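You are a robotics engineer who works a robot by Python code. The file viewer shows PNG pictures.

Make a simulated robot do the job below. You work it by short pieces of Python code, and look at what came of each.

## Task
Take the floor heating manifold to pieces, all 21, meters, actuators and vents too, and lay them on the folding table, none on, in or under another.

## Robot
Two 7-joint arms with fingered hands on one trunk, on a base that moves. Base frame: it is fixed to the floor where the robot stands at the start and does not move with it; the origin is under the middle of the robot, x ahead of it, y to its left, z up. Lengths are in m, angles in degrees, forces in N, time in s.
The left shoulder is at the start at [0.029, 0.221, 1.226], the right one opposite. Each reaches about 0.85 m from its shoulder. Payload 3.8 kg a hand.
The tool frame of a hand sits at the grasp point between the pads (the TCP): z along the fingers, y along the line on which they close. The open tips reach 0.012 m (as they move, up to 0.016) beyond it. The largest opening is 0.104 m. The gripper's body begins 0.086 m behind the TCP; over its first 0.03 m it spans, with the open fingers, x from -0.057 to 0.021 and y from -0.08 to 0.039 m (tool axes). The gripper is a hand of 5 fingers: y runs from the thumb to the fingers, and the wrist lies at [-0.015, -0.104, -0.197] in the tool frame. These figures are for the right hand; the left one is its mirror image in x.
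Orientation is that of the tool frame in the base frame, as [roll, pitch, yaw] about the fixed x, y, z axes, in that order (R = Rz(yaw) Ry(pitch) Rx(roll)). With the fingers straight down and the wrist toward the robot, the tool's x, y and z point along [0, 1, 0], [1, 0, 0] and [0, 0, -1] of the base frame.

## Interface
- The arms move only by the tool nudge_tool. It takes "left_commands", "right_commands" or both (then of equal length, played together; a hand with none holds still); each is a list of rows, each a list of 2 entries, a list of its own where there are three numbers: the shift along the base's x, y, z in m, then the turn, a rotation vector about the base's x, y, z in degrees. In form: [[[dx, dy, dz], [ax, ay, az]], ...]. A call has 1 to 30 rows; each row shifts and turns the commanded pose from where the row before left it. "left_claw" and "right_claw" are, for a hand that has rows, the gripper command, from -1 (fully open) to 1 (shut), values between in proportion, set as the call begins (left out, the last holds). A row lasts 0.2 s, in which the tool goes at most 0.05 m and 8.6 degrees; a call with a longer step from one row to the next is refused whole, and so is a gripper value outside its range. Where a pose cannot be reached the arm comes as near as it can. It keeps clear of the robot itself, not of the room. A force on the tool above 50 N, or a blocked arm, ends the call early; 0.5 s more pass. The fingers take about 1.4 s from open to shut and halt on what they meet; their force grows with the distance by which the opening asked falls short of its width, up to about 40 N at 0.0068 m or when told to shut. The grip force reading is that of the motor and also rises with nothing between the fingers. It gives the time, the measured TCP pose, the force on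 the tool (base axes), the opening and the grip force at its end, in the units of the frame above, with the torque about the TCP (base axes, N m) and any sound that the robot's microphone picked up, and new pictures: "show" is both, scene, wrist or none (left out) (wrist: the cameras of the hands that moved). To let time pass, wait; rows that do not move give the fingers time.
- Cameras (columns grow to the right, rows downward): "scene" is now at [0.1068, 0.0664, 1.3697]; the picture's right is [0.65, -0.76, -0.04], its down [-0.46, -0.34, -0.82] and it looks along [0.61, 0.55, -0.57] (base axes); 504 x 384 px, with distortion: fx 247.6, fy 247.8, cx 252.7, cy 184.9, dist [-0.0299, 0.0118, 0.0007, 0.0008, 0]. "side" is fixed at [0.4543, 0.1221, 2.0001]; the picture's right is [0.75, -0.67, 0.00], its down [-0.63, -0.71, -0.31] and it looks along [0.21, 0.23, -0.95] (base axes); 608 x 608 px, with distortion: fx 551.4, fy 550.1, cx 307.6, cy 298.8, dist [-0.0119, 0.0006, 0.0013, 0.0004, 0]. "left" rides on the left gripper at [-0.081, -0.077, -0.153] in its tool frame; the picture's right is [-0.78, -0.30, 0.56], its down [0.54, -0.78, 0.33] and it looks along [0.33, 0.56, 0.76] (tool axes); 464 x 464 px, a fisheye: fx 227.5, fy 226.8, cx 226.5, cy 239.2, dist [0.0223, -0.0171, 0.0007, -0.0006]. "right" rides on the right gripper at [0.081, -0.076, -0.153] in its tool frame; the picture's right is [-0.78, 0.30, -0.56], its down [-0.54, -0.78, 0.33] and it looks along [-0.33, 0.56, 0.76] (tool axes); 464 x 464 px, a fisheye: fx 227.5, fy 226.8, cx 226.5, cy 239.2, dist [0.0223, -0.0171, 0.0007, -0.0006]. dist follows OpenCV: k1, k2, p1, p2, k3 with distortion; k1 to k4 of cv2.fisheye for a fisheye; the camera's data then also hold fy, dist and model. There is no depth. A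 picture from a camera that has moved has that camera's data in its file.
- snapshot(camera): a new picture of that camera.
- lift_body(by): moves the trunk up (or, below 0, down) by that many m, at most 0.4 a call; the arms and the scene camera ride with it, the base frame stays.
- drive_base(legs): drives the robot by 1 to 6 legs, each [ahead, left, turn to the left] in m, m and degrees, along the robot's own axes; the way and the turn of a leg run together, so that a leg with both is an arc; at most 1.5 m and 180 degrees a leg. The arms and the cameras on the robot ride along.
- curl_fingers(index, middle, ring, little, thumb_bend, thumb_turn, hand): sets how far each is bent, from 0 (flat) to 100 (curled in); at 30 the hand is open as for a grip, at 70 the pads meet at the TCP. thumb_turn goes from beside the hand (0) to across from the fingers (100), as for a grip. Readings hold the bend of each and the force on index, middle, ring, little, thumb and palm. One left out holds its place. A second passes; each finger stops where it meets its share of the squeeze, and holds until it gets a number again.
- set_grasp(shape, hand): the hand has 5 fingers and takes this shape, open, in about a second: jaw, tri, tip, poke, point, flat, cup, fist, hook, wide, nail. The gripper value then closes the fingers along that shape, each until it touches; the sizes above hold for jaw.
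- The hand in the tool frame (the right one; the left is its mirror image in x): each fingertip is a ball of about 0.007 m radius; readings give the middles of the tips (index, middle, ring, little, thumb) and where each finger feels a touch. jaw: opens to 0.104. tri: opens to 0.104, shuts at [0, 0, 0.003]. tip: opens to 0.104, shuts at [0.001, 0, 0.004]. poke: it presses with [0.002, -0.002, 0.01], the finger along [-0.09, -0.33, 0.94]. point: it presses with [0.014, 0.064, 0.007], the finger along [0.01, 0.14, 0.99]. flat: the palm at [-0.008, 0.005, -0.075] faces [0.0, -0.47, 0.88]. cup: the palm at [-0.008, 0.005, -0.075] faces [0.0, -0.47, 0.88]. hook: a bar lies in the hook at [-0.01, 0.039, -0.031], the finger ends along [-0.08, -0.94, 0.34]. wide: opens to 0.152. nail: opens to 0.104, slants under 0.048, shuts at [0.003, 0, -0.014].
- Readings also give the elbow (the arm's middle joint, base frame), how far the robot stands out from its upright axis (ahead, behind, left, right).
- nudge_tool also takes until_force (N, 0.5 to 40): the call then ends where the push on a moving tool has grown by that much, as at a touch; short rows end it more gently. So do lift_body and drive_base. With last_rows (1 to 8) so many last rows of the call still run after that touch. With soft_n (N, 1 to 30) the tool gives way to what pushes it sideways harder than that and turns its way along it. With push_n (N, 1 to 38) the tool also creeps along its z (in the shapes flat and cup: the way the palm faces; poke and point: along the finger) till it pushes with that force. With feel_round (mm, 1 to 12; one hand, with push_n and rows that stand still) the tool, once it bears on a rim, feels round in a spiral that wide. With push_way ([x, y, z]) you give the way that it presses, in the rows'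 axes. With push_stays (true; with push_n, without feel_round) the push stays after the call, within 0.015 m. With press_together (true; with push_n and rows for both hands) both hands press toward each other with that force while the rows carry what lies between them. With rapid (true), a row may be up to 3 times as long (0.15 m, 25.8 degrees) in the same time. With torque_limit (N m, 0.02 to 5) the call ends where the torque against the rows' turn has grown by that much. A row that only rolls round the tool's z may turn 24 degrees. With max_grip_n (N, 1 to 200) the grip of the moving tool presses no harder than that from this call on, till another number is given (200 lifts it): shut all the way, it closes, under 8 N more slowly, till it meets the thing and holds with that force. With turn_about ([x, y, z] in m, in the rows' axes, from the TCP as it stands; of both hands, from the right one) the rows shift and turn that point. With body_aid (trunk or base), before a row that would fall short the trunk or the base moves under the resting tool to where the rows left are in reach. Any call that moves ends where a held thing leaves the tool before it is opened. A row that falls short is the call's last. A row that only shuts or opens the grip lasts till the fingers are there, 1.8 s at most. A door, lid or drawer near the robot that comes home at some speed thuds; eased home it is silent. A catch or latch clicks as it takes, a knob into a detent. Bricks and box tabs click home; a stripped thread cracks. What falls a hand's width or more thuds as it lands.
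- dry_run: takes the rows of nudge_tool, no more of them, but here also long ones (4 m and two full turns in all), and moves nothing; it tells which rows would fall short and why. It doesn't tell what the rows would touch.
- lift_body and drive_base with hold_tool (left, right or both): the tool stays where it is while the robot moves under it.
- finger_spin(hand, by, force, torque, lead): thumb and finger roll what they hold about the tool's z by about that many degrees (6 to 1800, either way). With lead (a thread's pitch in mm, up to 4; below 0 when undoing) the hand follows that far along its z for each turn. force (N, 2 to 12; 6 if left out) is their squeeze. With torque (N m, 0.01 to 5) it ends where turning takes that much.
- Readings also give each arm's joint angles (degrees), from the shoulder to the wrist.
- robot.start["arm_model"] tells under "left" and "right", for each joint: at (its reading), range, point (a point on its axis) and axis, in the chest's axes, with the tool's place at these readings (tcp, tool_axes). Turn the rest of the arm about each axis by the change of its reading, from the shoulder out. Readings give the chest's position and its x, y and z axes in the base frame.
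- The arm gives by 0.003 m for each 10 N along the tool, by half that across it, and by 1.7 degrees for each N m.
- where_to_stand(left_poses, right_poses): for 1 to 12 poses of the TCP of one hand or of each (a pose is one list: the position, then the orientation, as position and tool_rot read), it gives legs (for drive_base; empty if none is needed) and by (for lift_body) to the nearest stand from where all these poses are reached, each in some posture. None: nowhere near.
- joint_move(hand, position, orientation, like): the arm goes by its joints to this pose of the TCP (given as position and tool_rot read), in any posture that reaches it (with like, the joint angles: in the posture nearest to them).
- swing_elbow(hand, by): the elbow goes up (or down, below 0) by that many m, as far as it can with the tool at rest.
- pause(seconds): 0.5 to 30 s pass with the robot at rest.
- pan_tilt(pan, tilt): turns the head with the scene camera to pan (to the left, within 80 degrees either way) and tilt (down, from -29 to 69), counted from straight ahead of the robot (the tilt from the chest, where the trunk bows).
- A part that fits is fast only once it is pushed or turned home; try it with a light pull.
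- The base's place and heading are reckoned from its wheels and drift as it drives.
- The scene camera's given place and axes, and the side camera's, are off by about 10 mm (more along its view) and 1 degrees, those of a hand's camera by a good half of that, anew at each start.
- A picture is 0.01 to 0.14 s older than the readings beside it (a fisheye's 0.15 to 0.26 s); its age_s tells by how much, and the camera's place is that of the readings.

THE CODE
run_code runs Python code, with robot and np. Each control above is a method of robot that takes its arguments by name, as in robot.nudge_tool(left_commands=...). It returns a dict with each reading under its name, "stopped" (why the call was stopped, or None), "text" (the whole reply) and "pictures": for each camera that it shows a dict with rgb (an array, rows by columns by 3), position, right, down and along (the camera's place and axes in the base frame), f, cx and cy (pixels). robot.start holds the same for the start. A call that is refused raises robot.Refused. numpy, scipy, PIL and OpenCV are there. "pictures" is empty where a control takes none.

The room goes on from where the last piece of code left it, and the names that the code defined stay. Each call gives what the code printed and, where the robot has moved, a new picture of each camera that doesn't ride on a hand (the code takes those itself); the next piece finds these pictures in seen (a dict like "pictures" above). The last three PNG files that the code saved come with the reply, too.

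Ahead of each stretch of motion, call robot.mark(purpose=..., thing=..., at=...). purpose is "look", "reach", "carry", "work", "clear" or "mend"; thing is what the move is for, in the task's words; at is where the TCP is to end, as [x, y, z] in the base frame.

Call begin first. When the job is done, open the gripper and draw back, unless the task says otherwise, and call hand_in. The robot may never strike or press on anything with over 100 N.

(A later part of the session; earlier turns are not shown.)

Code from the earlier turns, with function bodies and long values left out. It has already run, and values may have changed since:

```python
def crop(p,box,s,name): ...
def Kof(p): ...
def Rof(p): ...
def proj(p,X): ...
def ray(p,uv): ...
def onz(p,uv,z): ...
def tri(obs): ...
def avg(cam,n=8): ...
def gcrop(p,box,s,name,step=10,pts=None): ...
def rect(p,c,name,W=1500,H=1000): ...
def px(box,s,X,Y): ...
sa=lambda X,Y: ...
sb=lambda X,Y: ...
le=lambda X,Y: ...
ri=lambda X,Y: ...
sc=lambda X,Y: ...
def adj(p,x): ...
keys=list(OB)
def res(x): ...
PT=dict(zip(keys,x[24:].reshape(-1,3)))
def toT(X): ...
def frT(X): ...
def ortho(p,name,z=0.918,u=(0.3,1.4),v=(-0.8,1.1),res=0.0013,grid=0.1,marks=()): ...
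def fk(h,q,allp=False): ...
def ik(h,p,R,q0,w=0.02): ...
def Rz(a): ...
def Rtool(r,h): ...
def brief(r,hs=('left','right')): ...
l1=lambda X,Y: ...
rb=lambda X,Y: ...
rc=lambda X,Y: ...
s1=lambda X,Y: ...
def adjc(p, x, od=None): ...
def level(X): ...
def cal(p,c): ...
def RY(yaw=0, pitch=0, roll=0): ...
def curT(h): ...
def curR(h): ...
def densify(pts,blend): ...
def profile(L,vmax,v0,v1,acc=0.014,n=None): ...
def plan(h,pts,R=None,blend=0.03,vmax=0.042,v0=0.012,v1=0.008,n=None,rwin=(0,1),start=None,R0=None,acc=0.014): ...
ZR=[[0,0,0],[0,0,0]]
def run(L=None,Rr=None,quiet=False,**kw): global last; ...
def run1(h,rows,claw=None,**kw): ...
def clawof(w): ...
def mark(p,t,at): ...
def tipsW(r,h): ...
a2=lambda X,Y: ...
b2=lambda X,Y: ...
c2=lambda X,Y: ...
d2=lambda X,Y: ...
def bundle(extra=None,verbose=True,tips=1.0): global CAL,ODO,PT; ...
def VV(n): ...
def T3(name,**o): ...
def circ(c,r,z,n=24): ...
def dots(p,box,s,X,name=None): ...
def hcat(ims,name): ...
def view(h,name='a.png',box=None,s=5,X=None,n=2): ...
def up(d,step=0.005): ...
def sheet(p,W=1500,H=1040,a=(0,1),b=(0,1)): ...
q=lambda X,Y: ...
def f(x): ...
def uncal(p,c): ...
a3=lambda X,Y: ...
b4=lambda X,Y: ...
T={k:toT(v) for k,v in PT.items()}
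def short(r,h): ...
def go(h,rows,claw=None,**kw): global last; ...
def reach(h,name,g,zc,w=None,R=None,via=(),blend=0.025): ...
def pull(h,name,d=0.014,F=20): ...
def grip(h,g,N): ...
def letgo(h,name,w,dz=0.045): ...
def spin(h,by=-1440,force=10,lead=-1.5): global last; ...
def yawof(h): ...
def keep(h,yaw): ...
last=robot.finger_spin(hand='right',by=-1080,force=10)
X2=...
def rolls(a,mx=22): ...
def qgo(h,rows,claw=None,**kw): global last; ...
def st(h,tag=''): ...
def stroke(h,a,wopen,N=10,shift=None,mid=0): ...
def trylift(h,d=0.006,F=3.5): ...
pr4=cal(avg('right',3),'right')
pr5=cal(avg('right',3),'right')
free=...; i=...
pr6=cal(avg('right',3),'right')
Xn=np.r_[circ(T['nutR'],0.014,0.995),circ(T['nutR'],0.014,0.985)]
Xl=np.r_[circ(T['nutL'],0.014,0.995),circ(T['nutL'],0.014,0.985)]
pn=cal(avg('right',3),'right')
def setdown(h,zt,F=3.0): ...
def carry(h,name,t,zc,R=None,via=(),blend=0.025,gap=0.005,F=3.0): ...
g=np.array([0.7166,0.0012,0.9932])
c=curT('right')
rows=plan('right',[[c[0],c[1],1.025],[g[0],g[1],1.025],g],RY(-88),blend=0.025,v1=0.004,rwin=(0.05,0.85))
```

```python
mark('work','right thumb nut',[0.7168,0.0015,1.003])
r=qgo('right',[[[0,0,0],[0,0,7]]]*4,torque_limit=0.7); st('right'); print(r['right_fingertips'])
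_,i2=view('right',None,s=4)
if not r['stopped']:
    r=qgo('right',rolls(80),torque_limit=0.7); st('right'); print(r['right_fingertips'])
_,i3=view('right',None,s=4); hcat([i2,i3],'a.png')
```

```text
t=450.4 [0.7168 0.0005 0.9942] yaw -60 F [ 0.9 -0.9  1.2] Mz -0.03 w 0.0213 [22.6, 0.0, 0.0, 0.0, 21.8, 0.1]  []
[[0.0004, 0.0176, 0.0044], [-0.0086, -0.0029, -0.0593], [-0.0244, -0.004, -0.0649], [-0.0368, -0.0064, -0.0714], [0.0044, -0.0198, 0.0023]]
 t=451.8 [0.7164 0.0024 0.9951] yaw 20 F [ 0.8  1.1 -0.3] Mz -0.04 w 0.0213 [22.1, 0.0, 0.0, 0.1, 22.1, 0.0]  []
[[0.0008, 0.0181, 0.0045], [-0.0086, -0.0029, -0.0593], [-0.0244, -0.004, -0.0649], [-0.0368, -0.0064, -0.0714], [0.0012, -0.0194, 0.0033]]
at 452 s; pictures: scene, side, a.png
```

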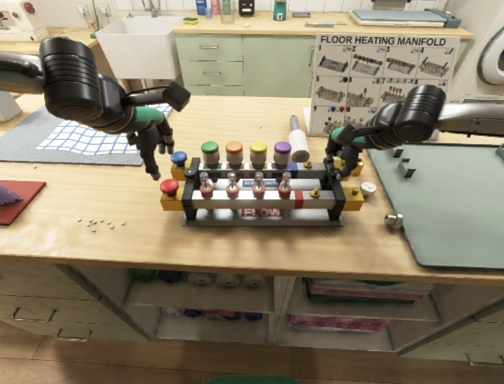

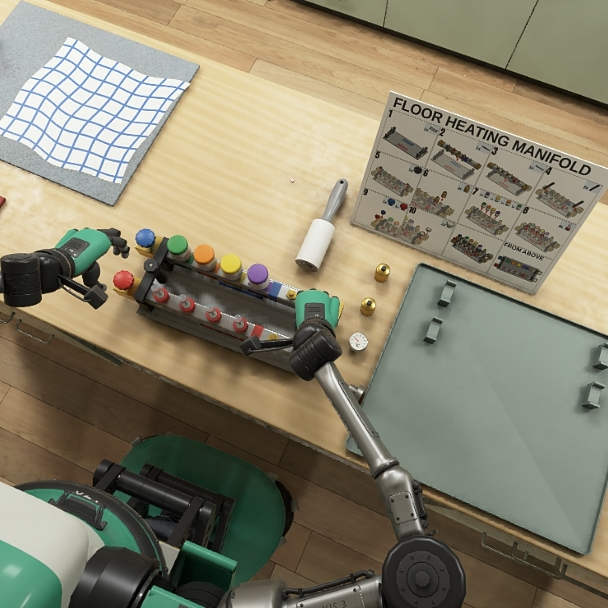

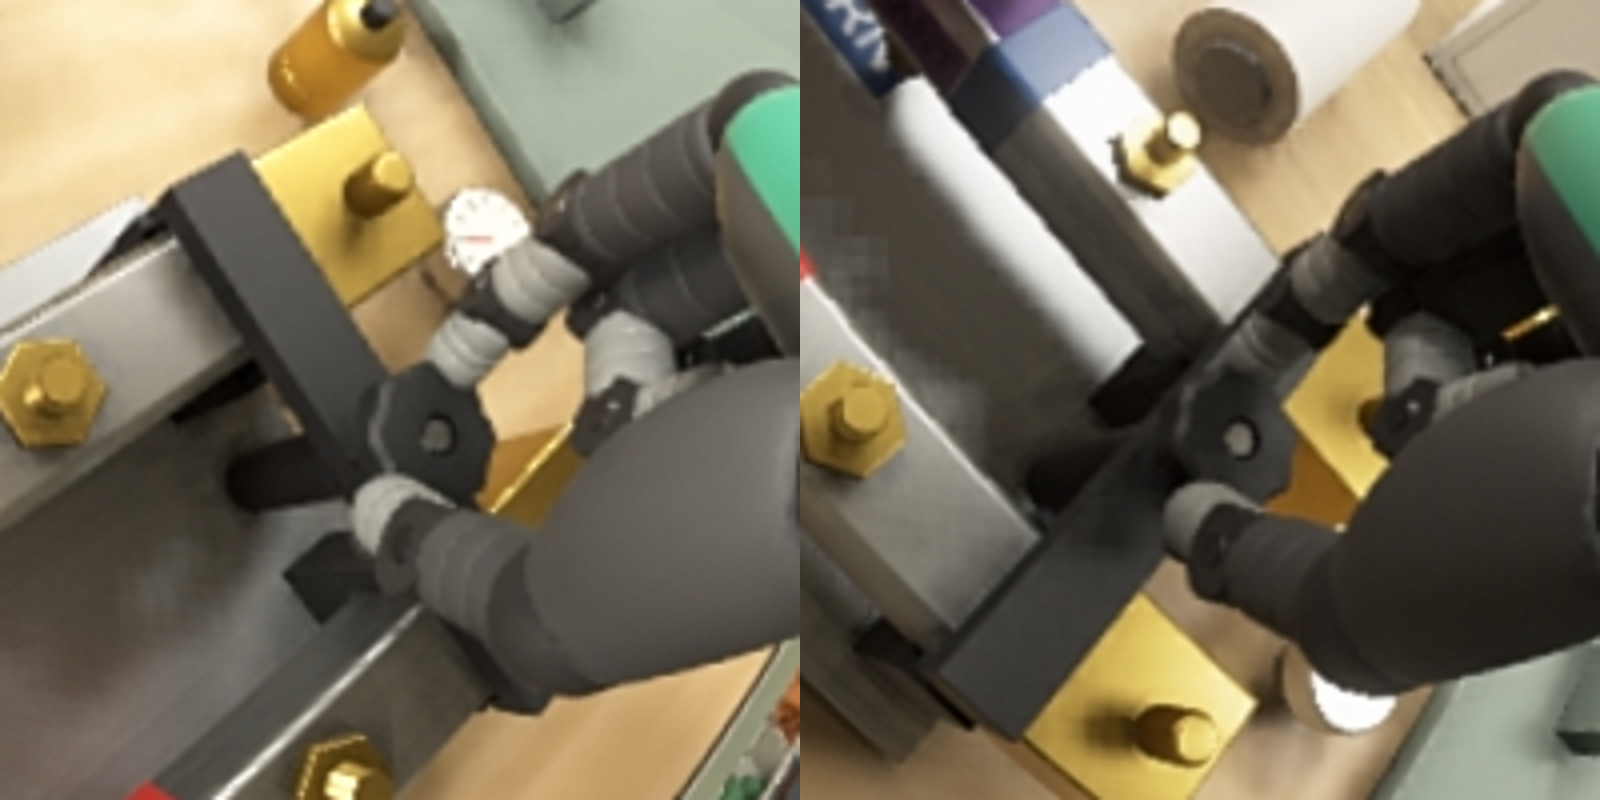

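```python
def rolls(a,shift=None):
    s=np.sign(a); n=int(np.ceil((abs(a)-16)/23.9)); w=[8]+[(abs(a)-16)/n]*n+[8]
    rows=[[[0,0,0],[0,0,float(s*x)]] for x in w]
    if shift is not None: rows[-1][0]=frT(shift).tolist()
    return rows
def stroke(h,a,wopen,N=10,shift=None,rise=0.0):
    qgo(h,[ZR]+rolls(-a,shift),clawof(wopen)); assert not last['stopped'],last['stopped']
    qgo(h,[ZR]+rolls(a,[0,0,rise]),1,max_grip_n=N); st(h); assert not last['stopped'],last['stopped']
    assert last[h+'_gripper_width']>0.016
pa=cal(avg('right',3),'right')
for i in range(4): stroke('right',135,0.037,10,rise=0.0005)
pb=cal(avg('right',3),'right')
hcat([dots(q,(185,245,275,335),9,np.r_[circ(T['nutR'],0.014,0.9935),circ(T['nutR'],0.003,0.9933,8)]) for q in (pa,pb)],'a.png')
```

```text
t=457.4 [0.7166 0.0024 0.9951] yaw 20 F [-3.5 -1.1  0.8] Mz -0.03 w 0.0248 [6.8, 0.0, 0.1, 0.0, 9.2, 0.0]  []
 t=463.2 [0.716  0.0009 0.9964] yaw 20 F [-1.2 -1.6 -0.6] Mz -0.04 w 0.0217 [8.5, 0.0, 0.1, 0.0, 10.6, 0.0]  []
 t=469.0 [0.717  0.0023 0.9954] yaw 20 F [ 0.9 -0.4  0.1] Mz -0.02 w 0.0214 [9.4, 0.0, 0.1, 0.0, 9.6, 0.0]  []
 t=474.8 [0.7172 0.0012 0.9968] yaw 20 F [ 1.8 -0.9 -0.5] Mz -0.01 w 0.0205 [11.2, 0.0, 0.0, 0.0, 8.6, 0.0]  []
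at 475 s; pictures: scene, side, a.png
```

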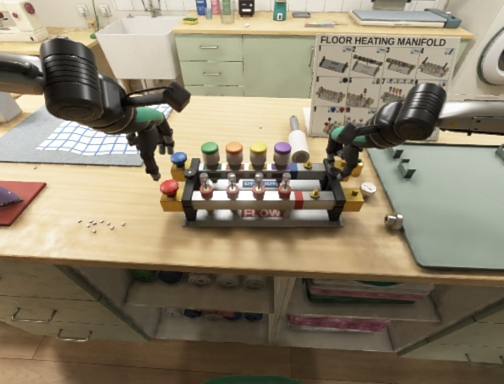

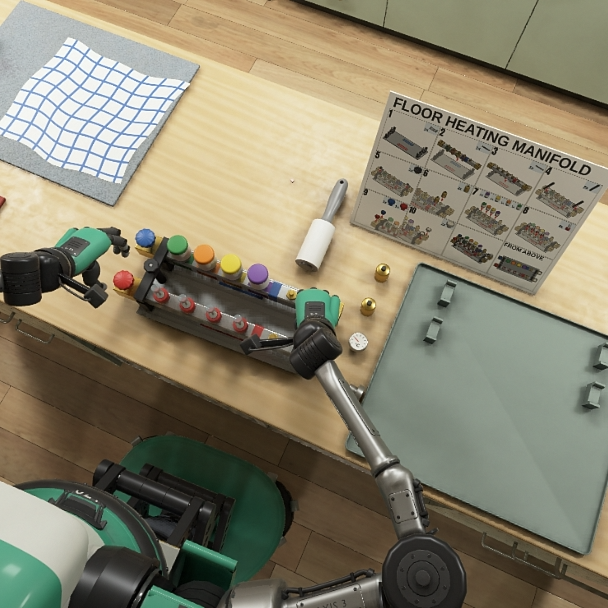

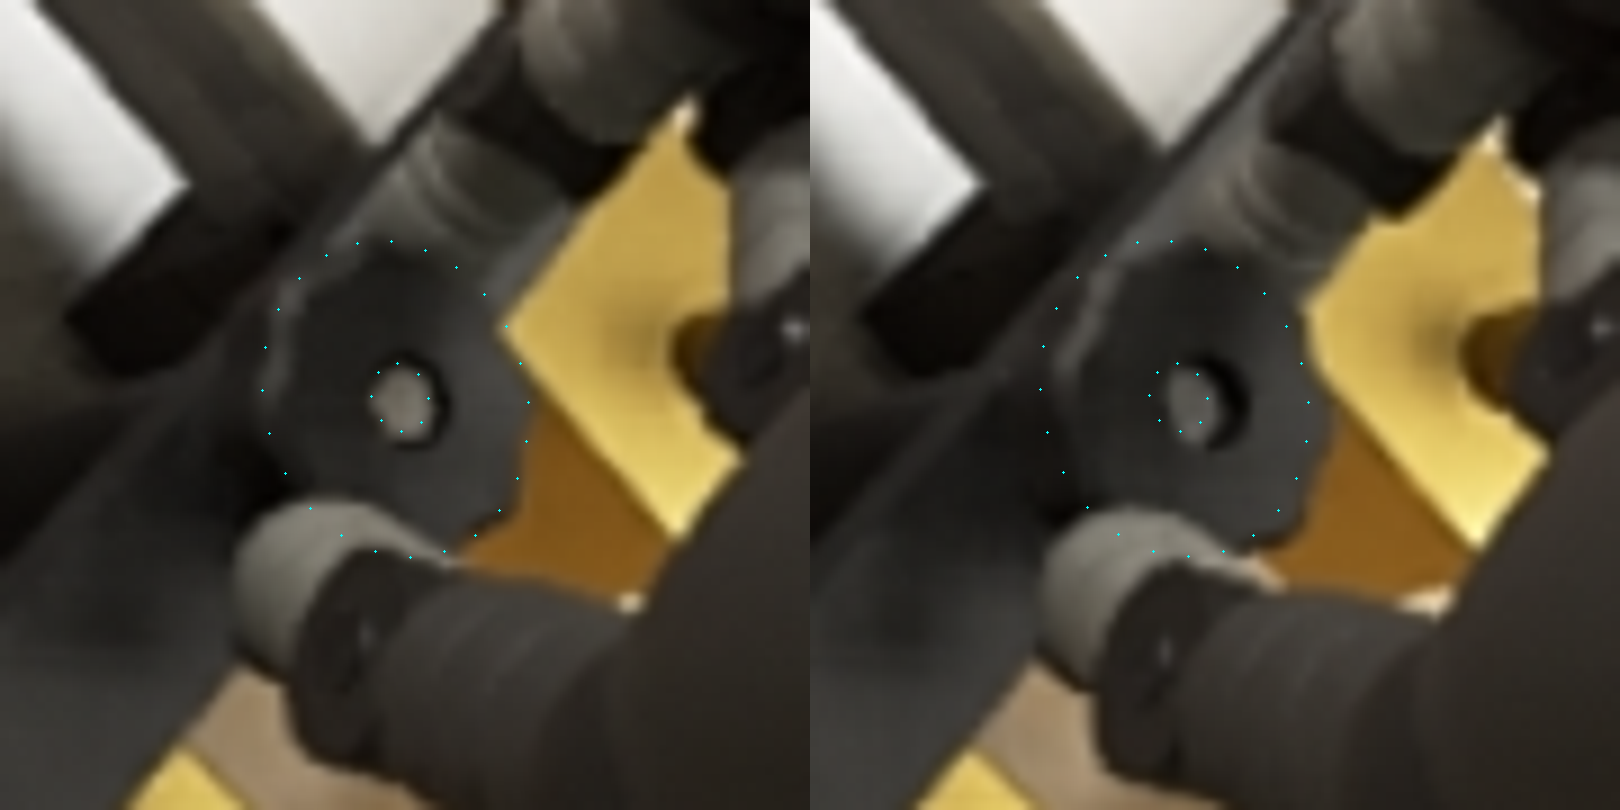

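```python
for i in range(6): stroke('right',135,0.037,10,rise=0.00035)
pc=cal(avg('right',3),'right')
free=trylift('right',0.008); print(free)
pd=cal(avg('right',3),'right')
hcat([dots(q,(185,245,275,335),9,np.r_[circ(T['nutR'],0.014,0.9935),circ(T['nutR'],0.003,0.9933,8)]) for q in (pc,pd)],'a.png')
```

```text
t=481.1 [0.7166 0.0002 0.9958] yaw 20 F [1.2 1.5 0. ] Mz -0.01 w 0.0236 [9.0, 0.0, 0.0, 0.1, 7.7, 0.0]  []
 t=486.4 [0.7162 0.0008 0.9971] yaw 20 F [ 2.6 -1.1 -0.7] Mz -0.04 w 0.0224 [10.1, 0.1, 0.0, 0.0, 8.1, 0.0]  []
 t=492.4 [0.7155 0.0006 0.9969] yaw 20 F [0.5 0.8 1.1] Mz -0.03 w 0.0256 [9.4, 0.0, 0.0, 0.1, 8.7, 0.0]  []
 t=498.0 [0.7161 0.0014 0.9976] yaw 20 F [ 0.7 -1.6  0.7] Mz -0.10 w 0.0236 [9.1, 0.0, 0.1, 0.0, 8.8, 0.0]  []
 t=503.8 [ 0.7189 -0.0001  0.9977] yaw 20 F [ 0.6 -1.   1.3] Mz -0.05 w 0.0217 [10.0, 0.0, 0.0, 0.0, 8.8, 0.0]  []
 t=509.3 [0.7181 0.0005 0.9986] yaw 20 F [ 0.8 -1.3  0.3] Mz -0.05 w 0.0237 [8.9, 0.1, 0.0, 0.0, 8.6, 0.0]  []
lift t=510.4 [0.7182 0.0002 0.9989] yaw 20 F [ 0.4 -0.2 -0.5] Mz -0.01 w 0.0235 [9.0, 0.0, 0.1, 0.1, 8.4, 0.0] stopped in row 3 (right hand): the force on the tool changed by as much as was asked; the  []
False
at 510 s; pictures: scene, side, a.png
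```

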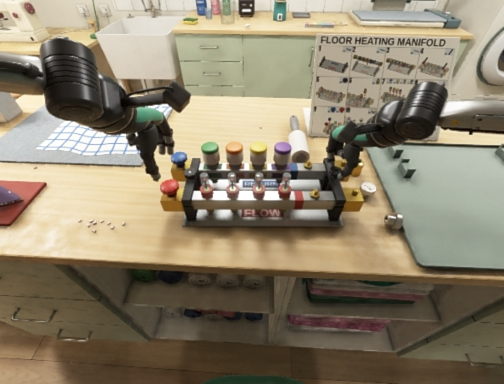

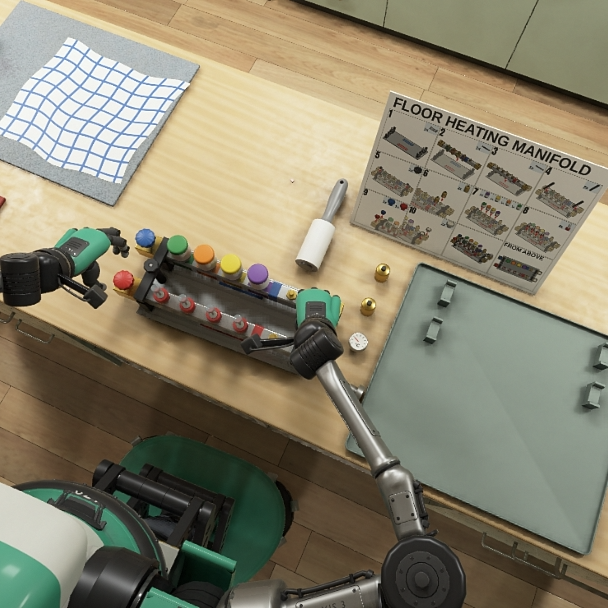

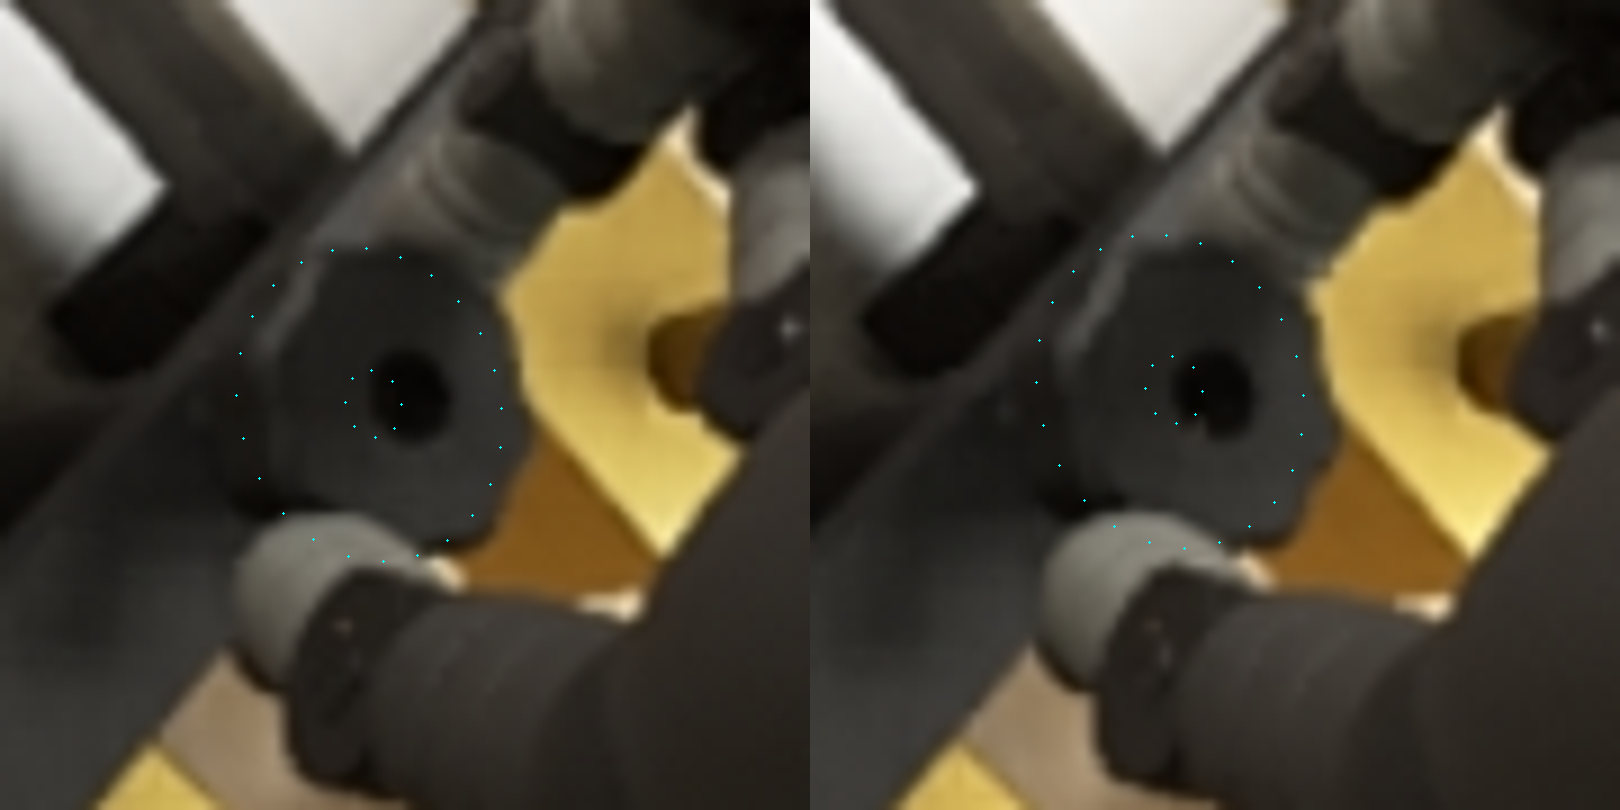

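```python
tot=1460
for i in range(3):
    for j in range(2): stroke('right',135,0.037,10,rise=0.00035); tot+=135
    free=trylift('right',0.008)
    if free: break
print(free,tot)
pe=cal(avg('right',3),'right')
hcat([dots(q,(185,245,275,335),9,np.r_[circ(T['nutR'],0.014,0.9935),circ(T['nutR'],0.003,0.9933,8)]) for q in (pd,pe)],'a.png')
```

```text
t=516.6 [0.7167 0.0014 0.9994] yaw 20 F [1.8 1.1 0.6] Mz 0.00 w 0.0227 [9.5, 0.0, 0.1, 0.0, 8.2, 0.0]  []
 t=522.3 [0.7183 0.0023 1.0004] yaw 20 F [-1.7  0.6 -0.1] Mz 0.02 w 0.0252 [8.1, 0.1, 0.0, 0.0, 8.9, 0.0]  []
lift t=523.4 [0.7174 0.002  1.0068] yaw 20 F [-0.4  0.1 -0.4] Mz 0.00 w 0.0252 [8.5, 0.0, 0.1, 0.0, 8.6, 0.0]  []
True 1730
at 523 s; pictures: scene, side, a.png
```

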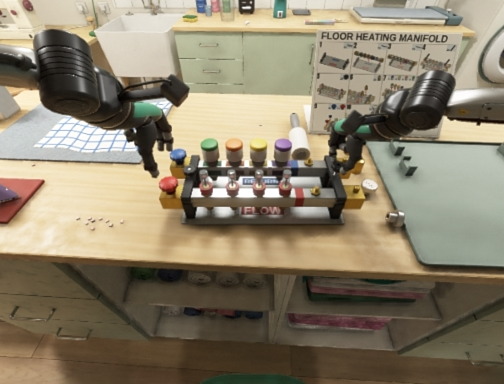

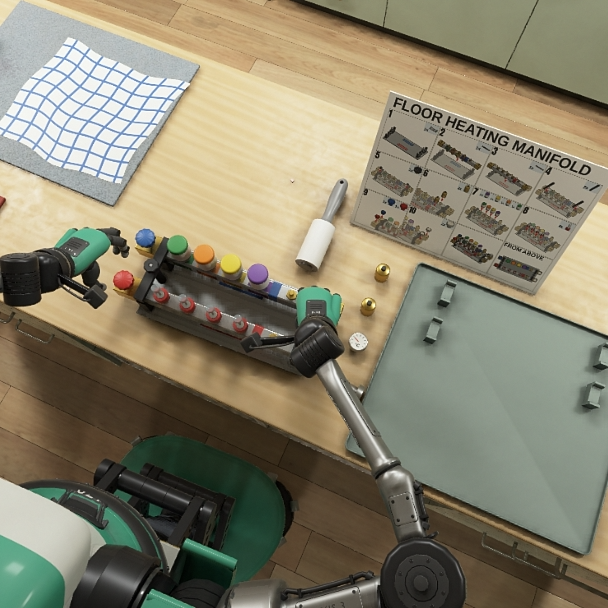

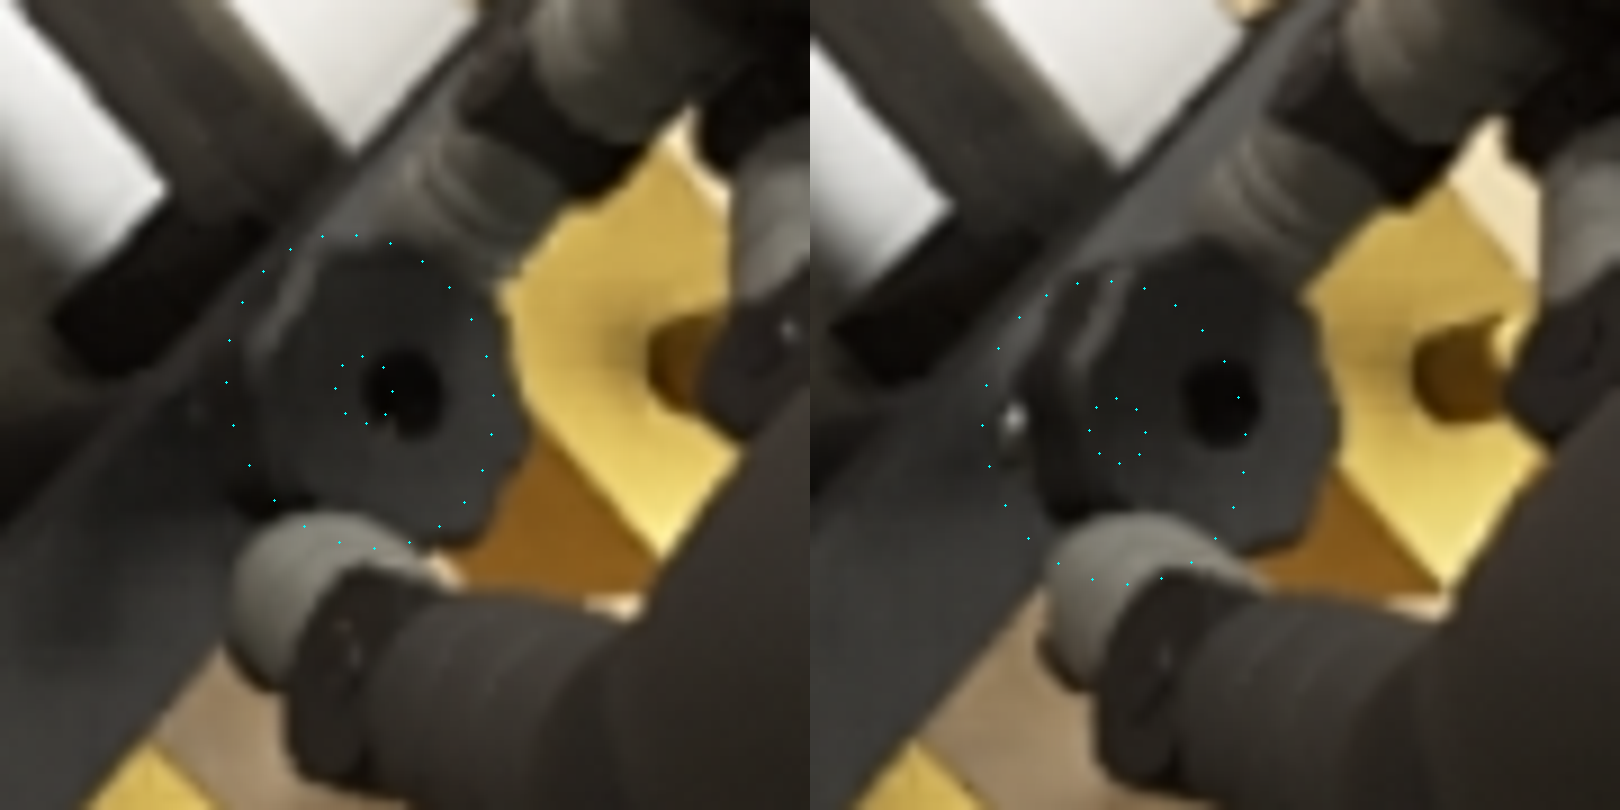

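```python
sd=cal(avg('side',3),'side'); pl=cal(avg('left',4),'left')
ortho(VV('left1'),'a.png',z=0.901,u=(0.5,1.1),v=(0.3,0.95),res=0.0006,grid=0.05)
ortho(sd,'b.png',z=0.901,u=(0.48,1.15),v=(-0.25,0.8),res=0.0008,grid=0.05)
dots(pl,(195,150,345,345),5,np.array([PT[k] for k in keys]),'c.png')
```

```text
at 523 s; pictures: a.png, b.png, c.png
```

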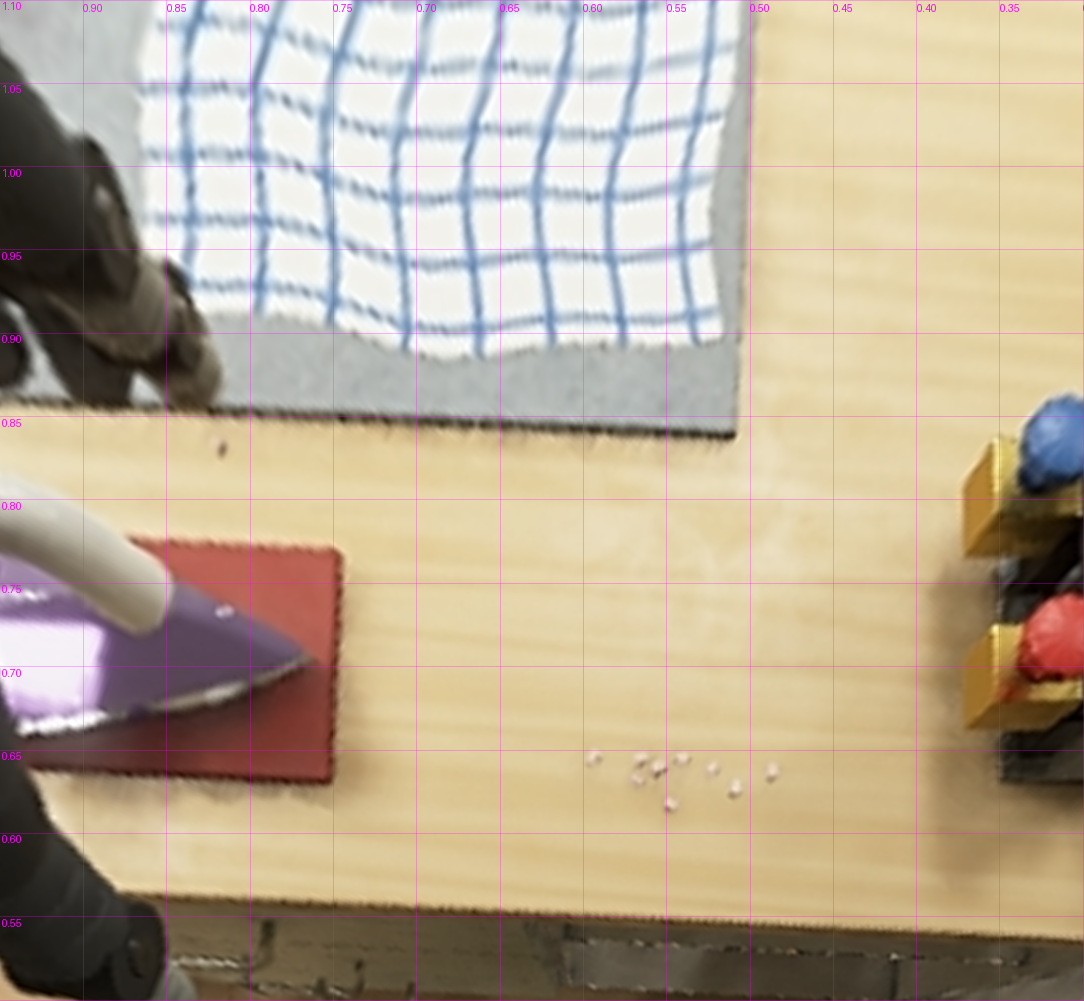

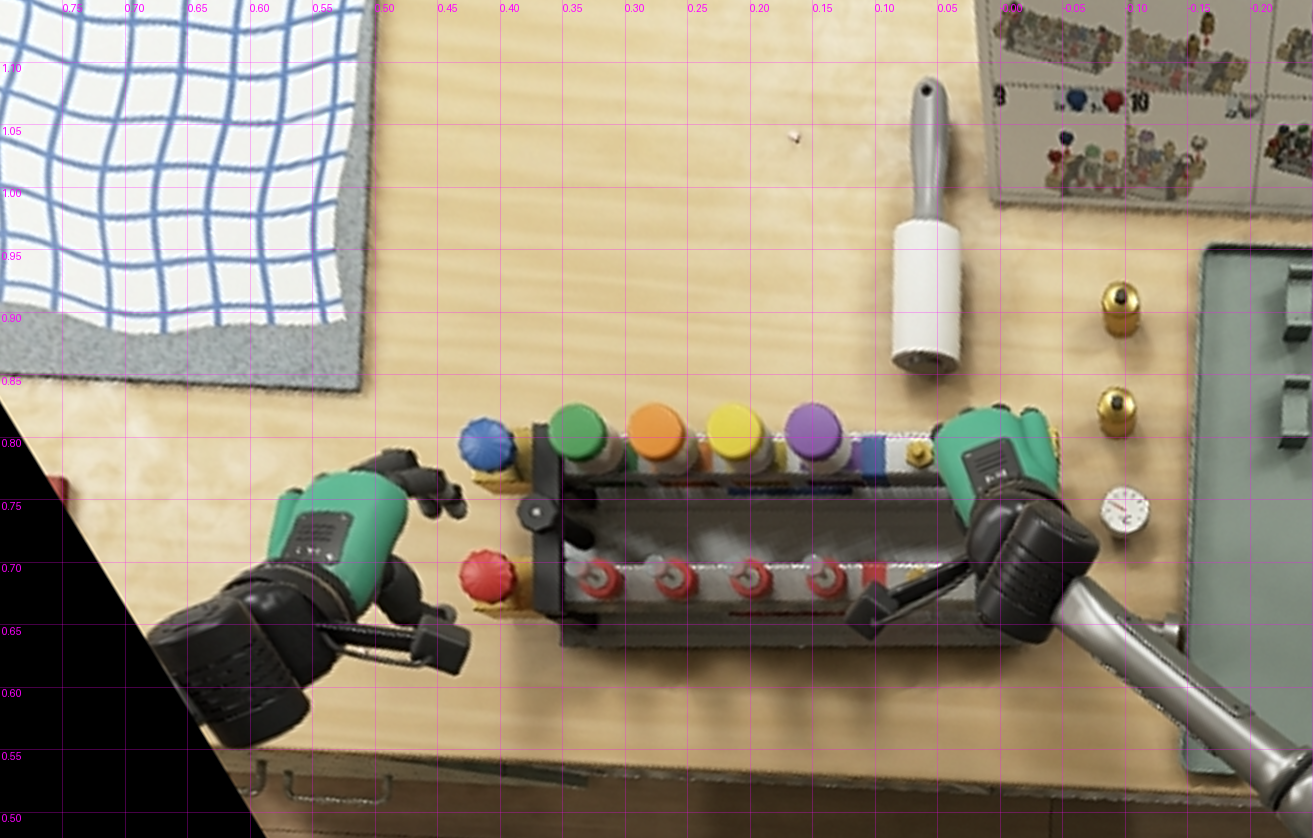

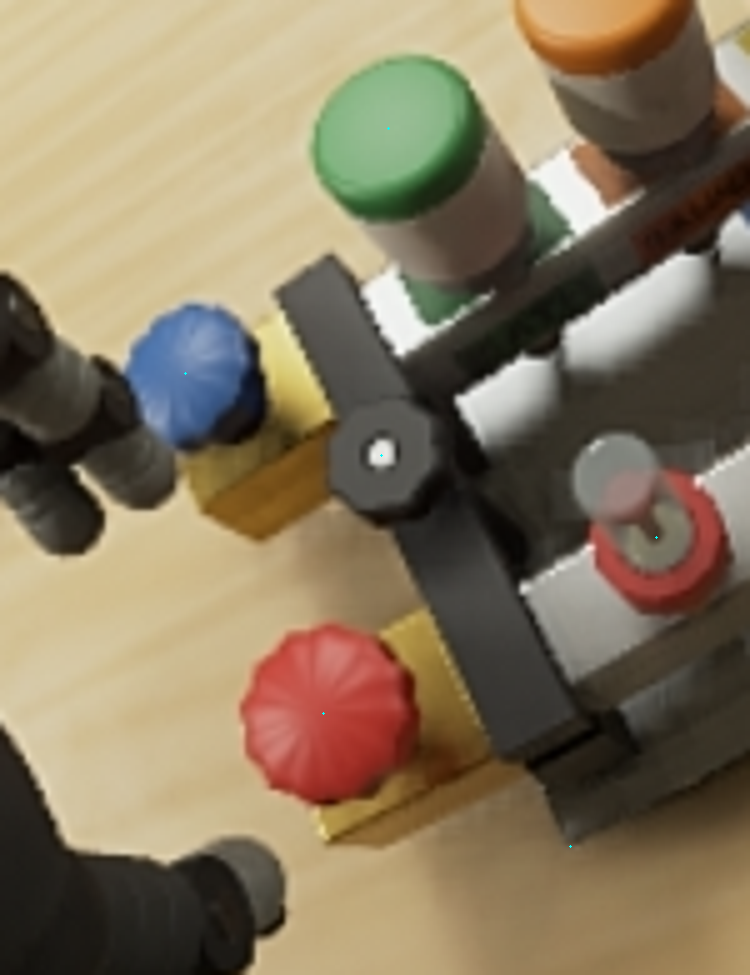

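```python
t=[0.865,-0.025,0.918]
mark('carry','right thumb nut',t)
r=go('right',up(0.008,0.004),until_force=5); assert not r['stopped']
carry('right','right thumb nut',t,1.03,R=keep('right',0),blend=[0.01,0.04])
_,i1=view('right',None,s=4)
letgo('right','right thumb nut',0.044,0.06)
_,i2=view('right',None,s=4); hcat([i1,i2],'a.png')
```

```text
t=524.2 right [0.7187 0.0018 1.0152] F [-0.1  0.  -1.1] w 0.0252 g 9.9 [8.4, 0.1, 0.1, 0.0, 8.5, 0.0]  ['right_touch: [[-0.0006, 0.0132, 0.0032], -, -, -, [-0.0003, -0.0141, 0.0031]]']
t=526.5 right [ 0.8649 -0.0263  0.923 ] F [ 0.1 -0.5 -0.6] w 0.0252 g 9.9 [8.5, 0.0, 0.0, 0.0, 8.6, 0.1]  ['right_touch: [[-0.0001, 0.0128, 0.0042], -, -, -, [0.0002, -0.0134, 0.0031]]']
t=528.0 right [ 0.864  -0.0259  0.9181] F [-0.6  0.8  0.9] w 0.0253 g 10.6 [8.7, 0.0, 0.0, 0.0, 8.8, 0.0] stopped in row 5 (right hand): the force on the tool changed by as muc ['right_touch: [[0.0005, 0.013, 0.0031], -, -, -, [0.0007, -0.0142, 0.0027]]']
t=530.5 right [ 0.8648 -0.0255  0.9792] F [ 0.8  0.6 -0.4] w 0.0444 g 0.1 [0.0, 0.0, 0.0, 0.1, 0.0, 0.0]  []
at 530 s; pictures: scene, side, a.png
```

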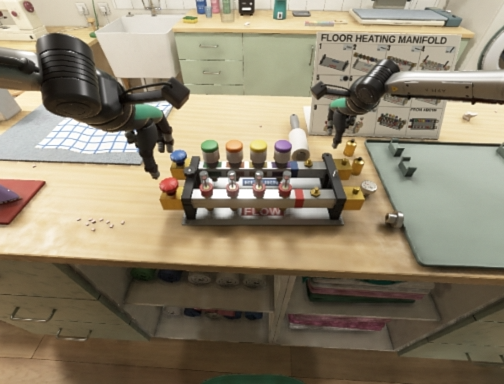

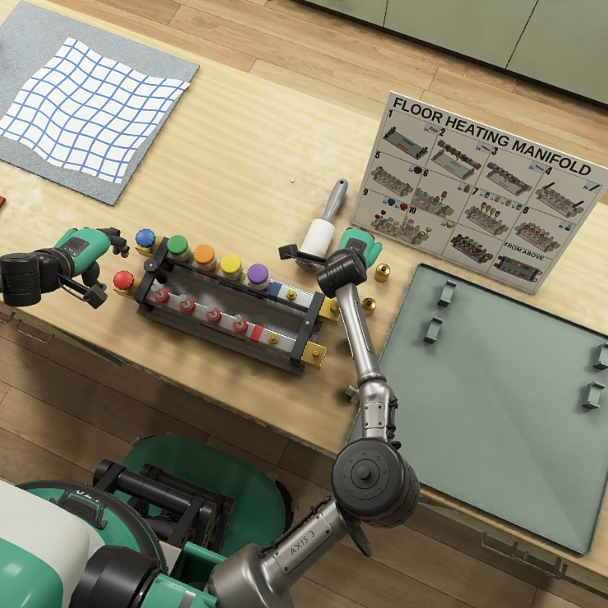

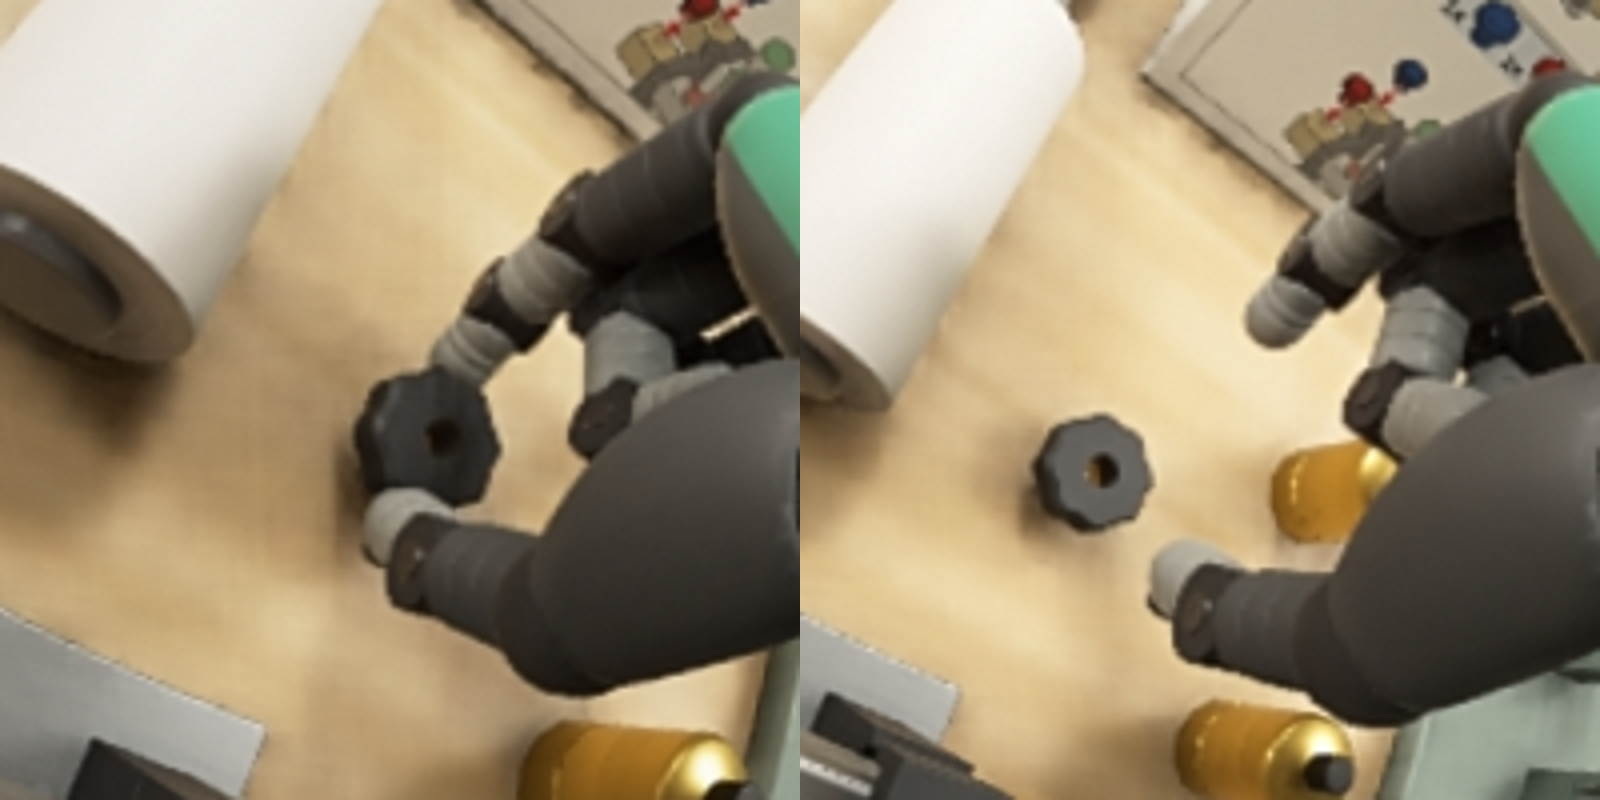

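```python
g=[0.7648,0.1205,1.012]
mark('reach','purple actuator',g)
last=robot.set_grasp(shape='tri',hand='right')
reach('right','purple actuator',g,1.058,w=0.056,blend=0.03)
grip('right',g,30); _,i1=view('right',None,s=4)
pull('right','purple actuator',0.014,16); _,i2=view('right',None,s=4); hcat([i1,i2],'a.png')
```

```text
t=533.9 right [0.764  0.1221 1.0119] F [-0.1  0.5  0.5] w 0.0566 g 0.0 [0.1, 0.0, 0.1, 0.0, 0.0, 0.0]  []
t=536.5 right [0.7644 0.1221 1.0107] F [ 0.7  2.4 -0.3] w 0.0269 g 30.1 [15.2, 14.5, 0.1, 0.0, 29.2, 0.1]  ['right_touch: [[0.007, 0.0183, 0.0042], [-0.0077, 0.0188, 0.0035], -, -, [-0.0001, -0.0184, 0.0034]]']
t=537.6 right [0.7628 0.1195 1.0246] F [-0.5  0.8 -0.9] w 0.0266 g 29.8 [14.4, 14.4, 0.0, 0.0, 28.9, 0.0]  ['right_touch: [[0.0068, 0.0182, 0.0043], [-0.0068, 0.0193, 0.0042], -, -, [-0.0012, -0.0203, 0.003]]', 'heard: pop']
at 538 s; pictures: scene, side, a.png
```

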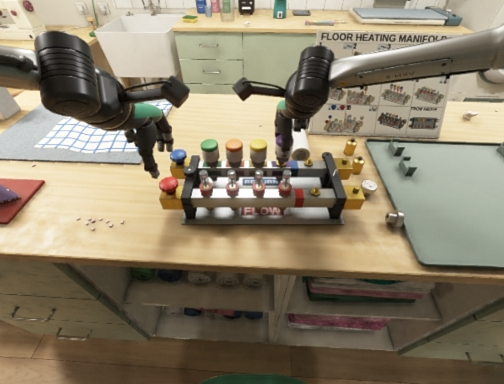

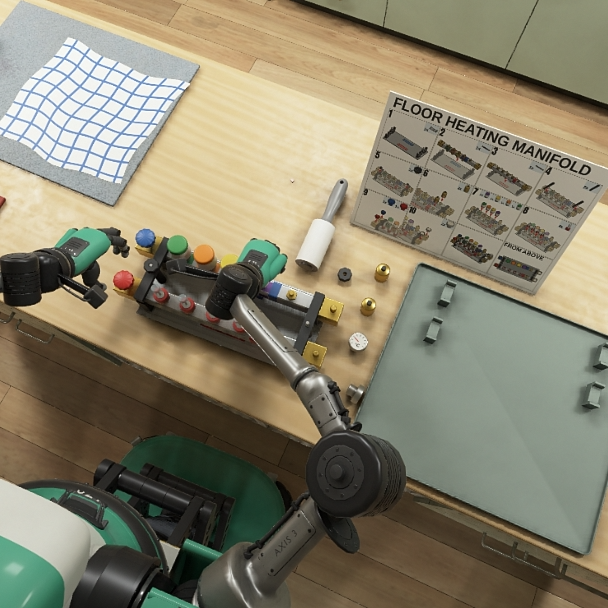

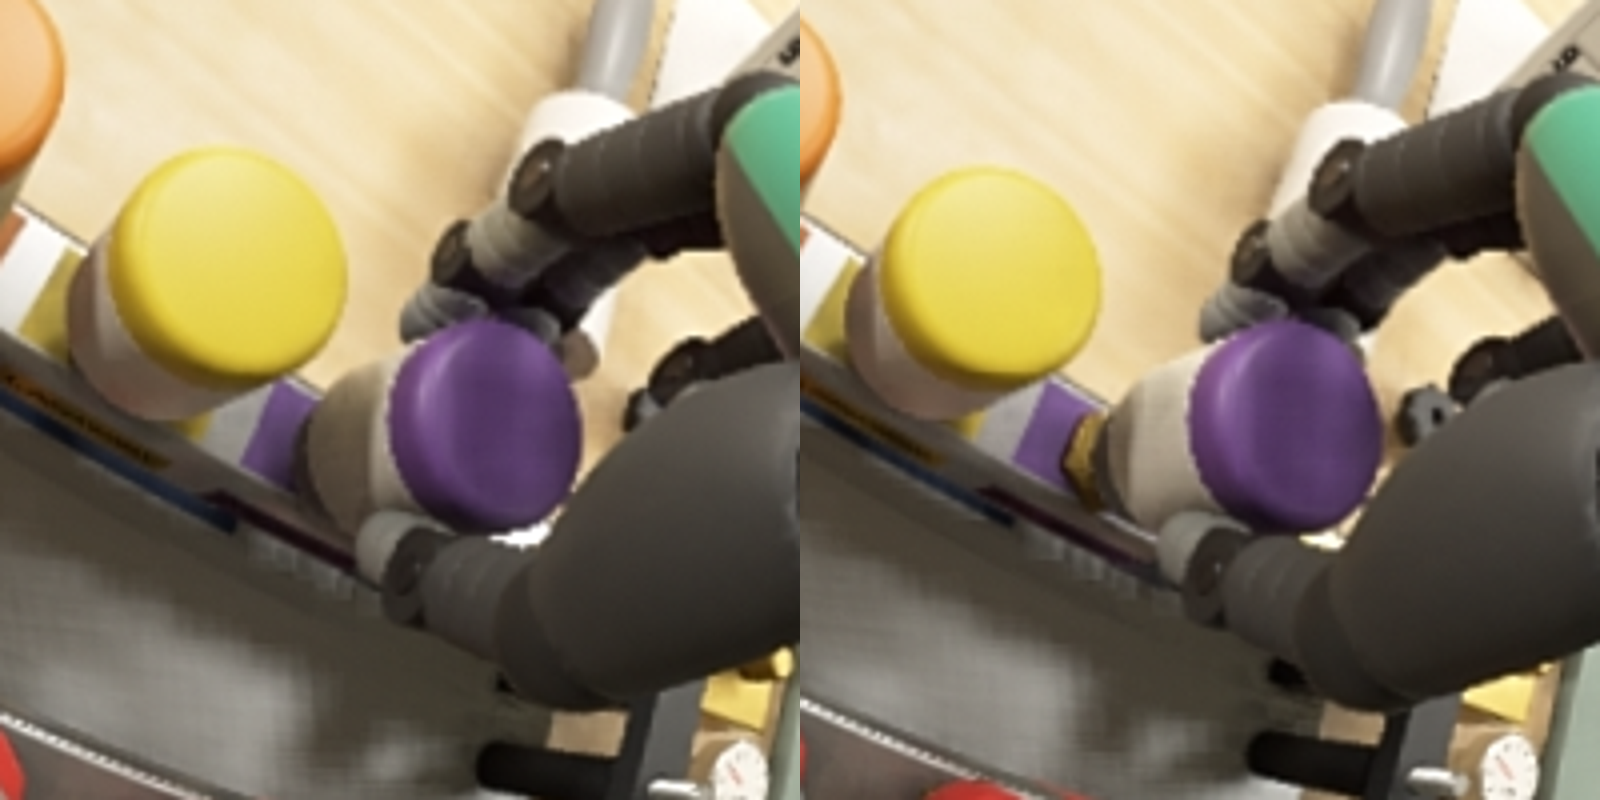

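```python
carry('right','purple actuator',[0.872,0.130,0.939],1.043,blend=[0.01,0.025])
_,i1=view('right',None,s=2.6)
letgo('right','purple actuator',0.056,0.05)
_,i2=view('right',None,s=2.6)
g=[0.7645,0.176,1.012]
c=curT('right'); rows=plan('right',[[c[0],c[1],1.058],[g[0],g[1],1.058],g],RY(),blend=0.025)
print(robot.dry_run(right_commands=rows)['text'][:120])
dots(cal(avg('right',2),'right'),(0,0,464,464),1.2,None); hcat([i1,i2],'a.png')
```

```text
t=539.6 right [0.8718 0.1293 0.9445] F [-0.2 -0.1 -1.8] w 0.0266 g 30.3 [14.4, 14.7, 0.0, 0.0, 28.5, 0.0]  ['right_touch: [[0.0066, 0.018, 0.0049], [-0.0083, 0.0192, 0.0044], -, -, [-0.001, -0.0188, 0.0023]]']
t=541.1 right [0.8733 0.1293 0.9397] F [ 0.1  0.6 -1. ] w 0.0268 g 30.3 [14.5, 14.9, 0.0, 0.0, 28.8, 0.0] stopped in row 5 (right hand): the force on the tool changed by as muc ['right_touch: [[0.0069, 0.0181, 0.0039], [-0.008, 0.0193, 0.003], -, -, [-0.0006, -0.0201, 0.0031]]']
t=543.6 right [0.8717 0.1306 0.9874] F [-0.4  0.5  0.4] w 0.0555 g 0.1 [0.0, 0.0, 0.0, 0.0, 0.1, 0.0]  []
every row is in reach
right fingertips at the last pose, as now bent (base frame): [[0.627, 0.53, 1.008], [0.635, 0.515,
at 544 s; pictures: scene, side, a.png
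```

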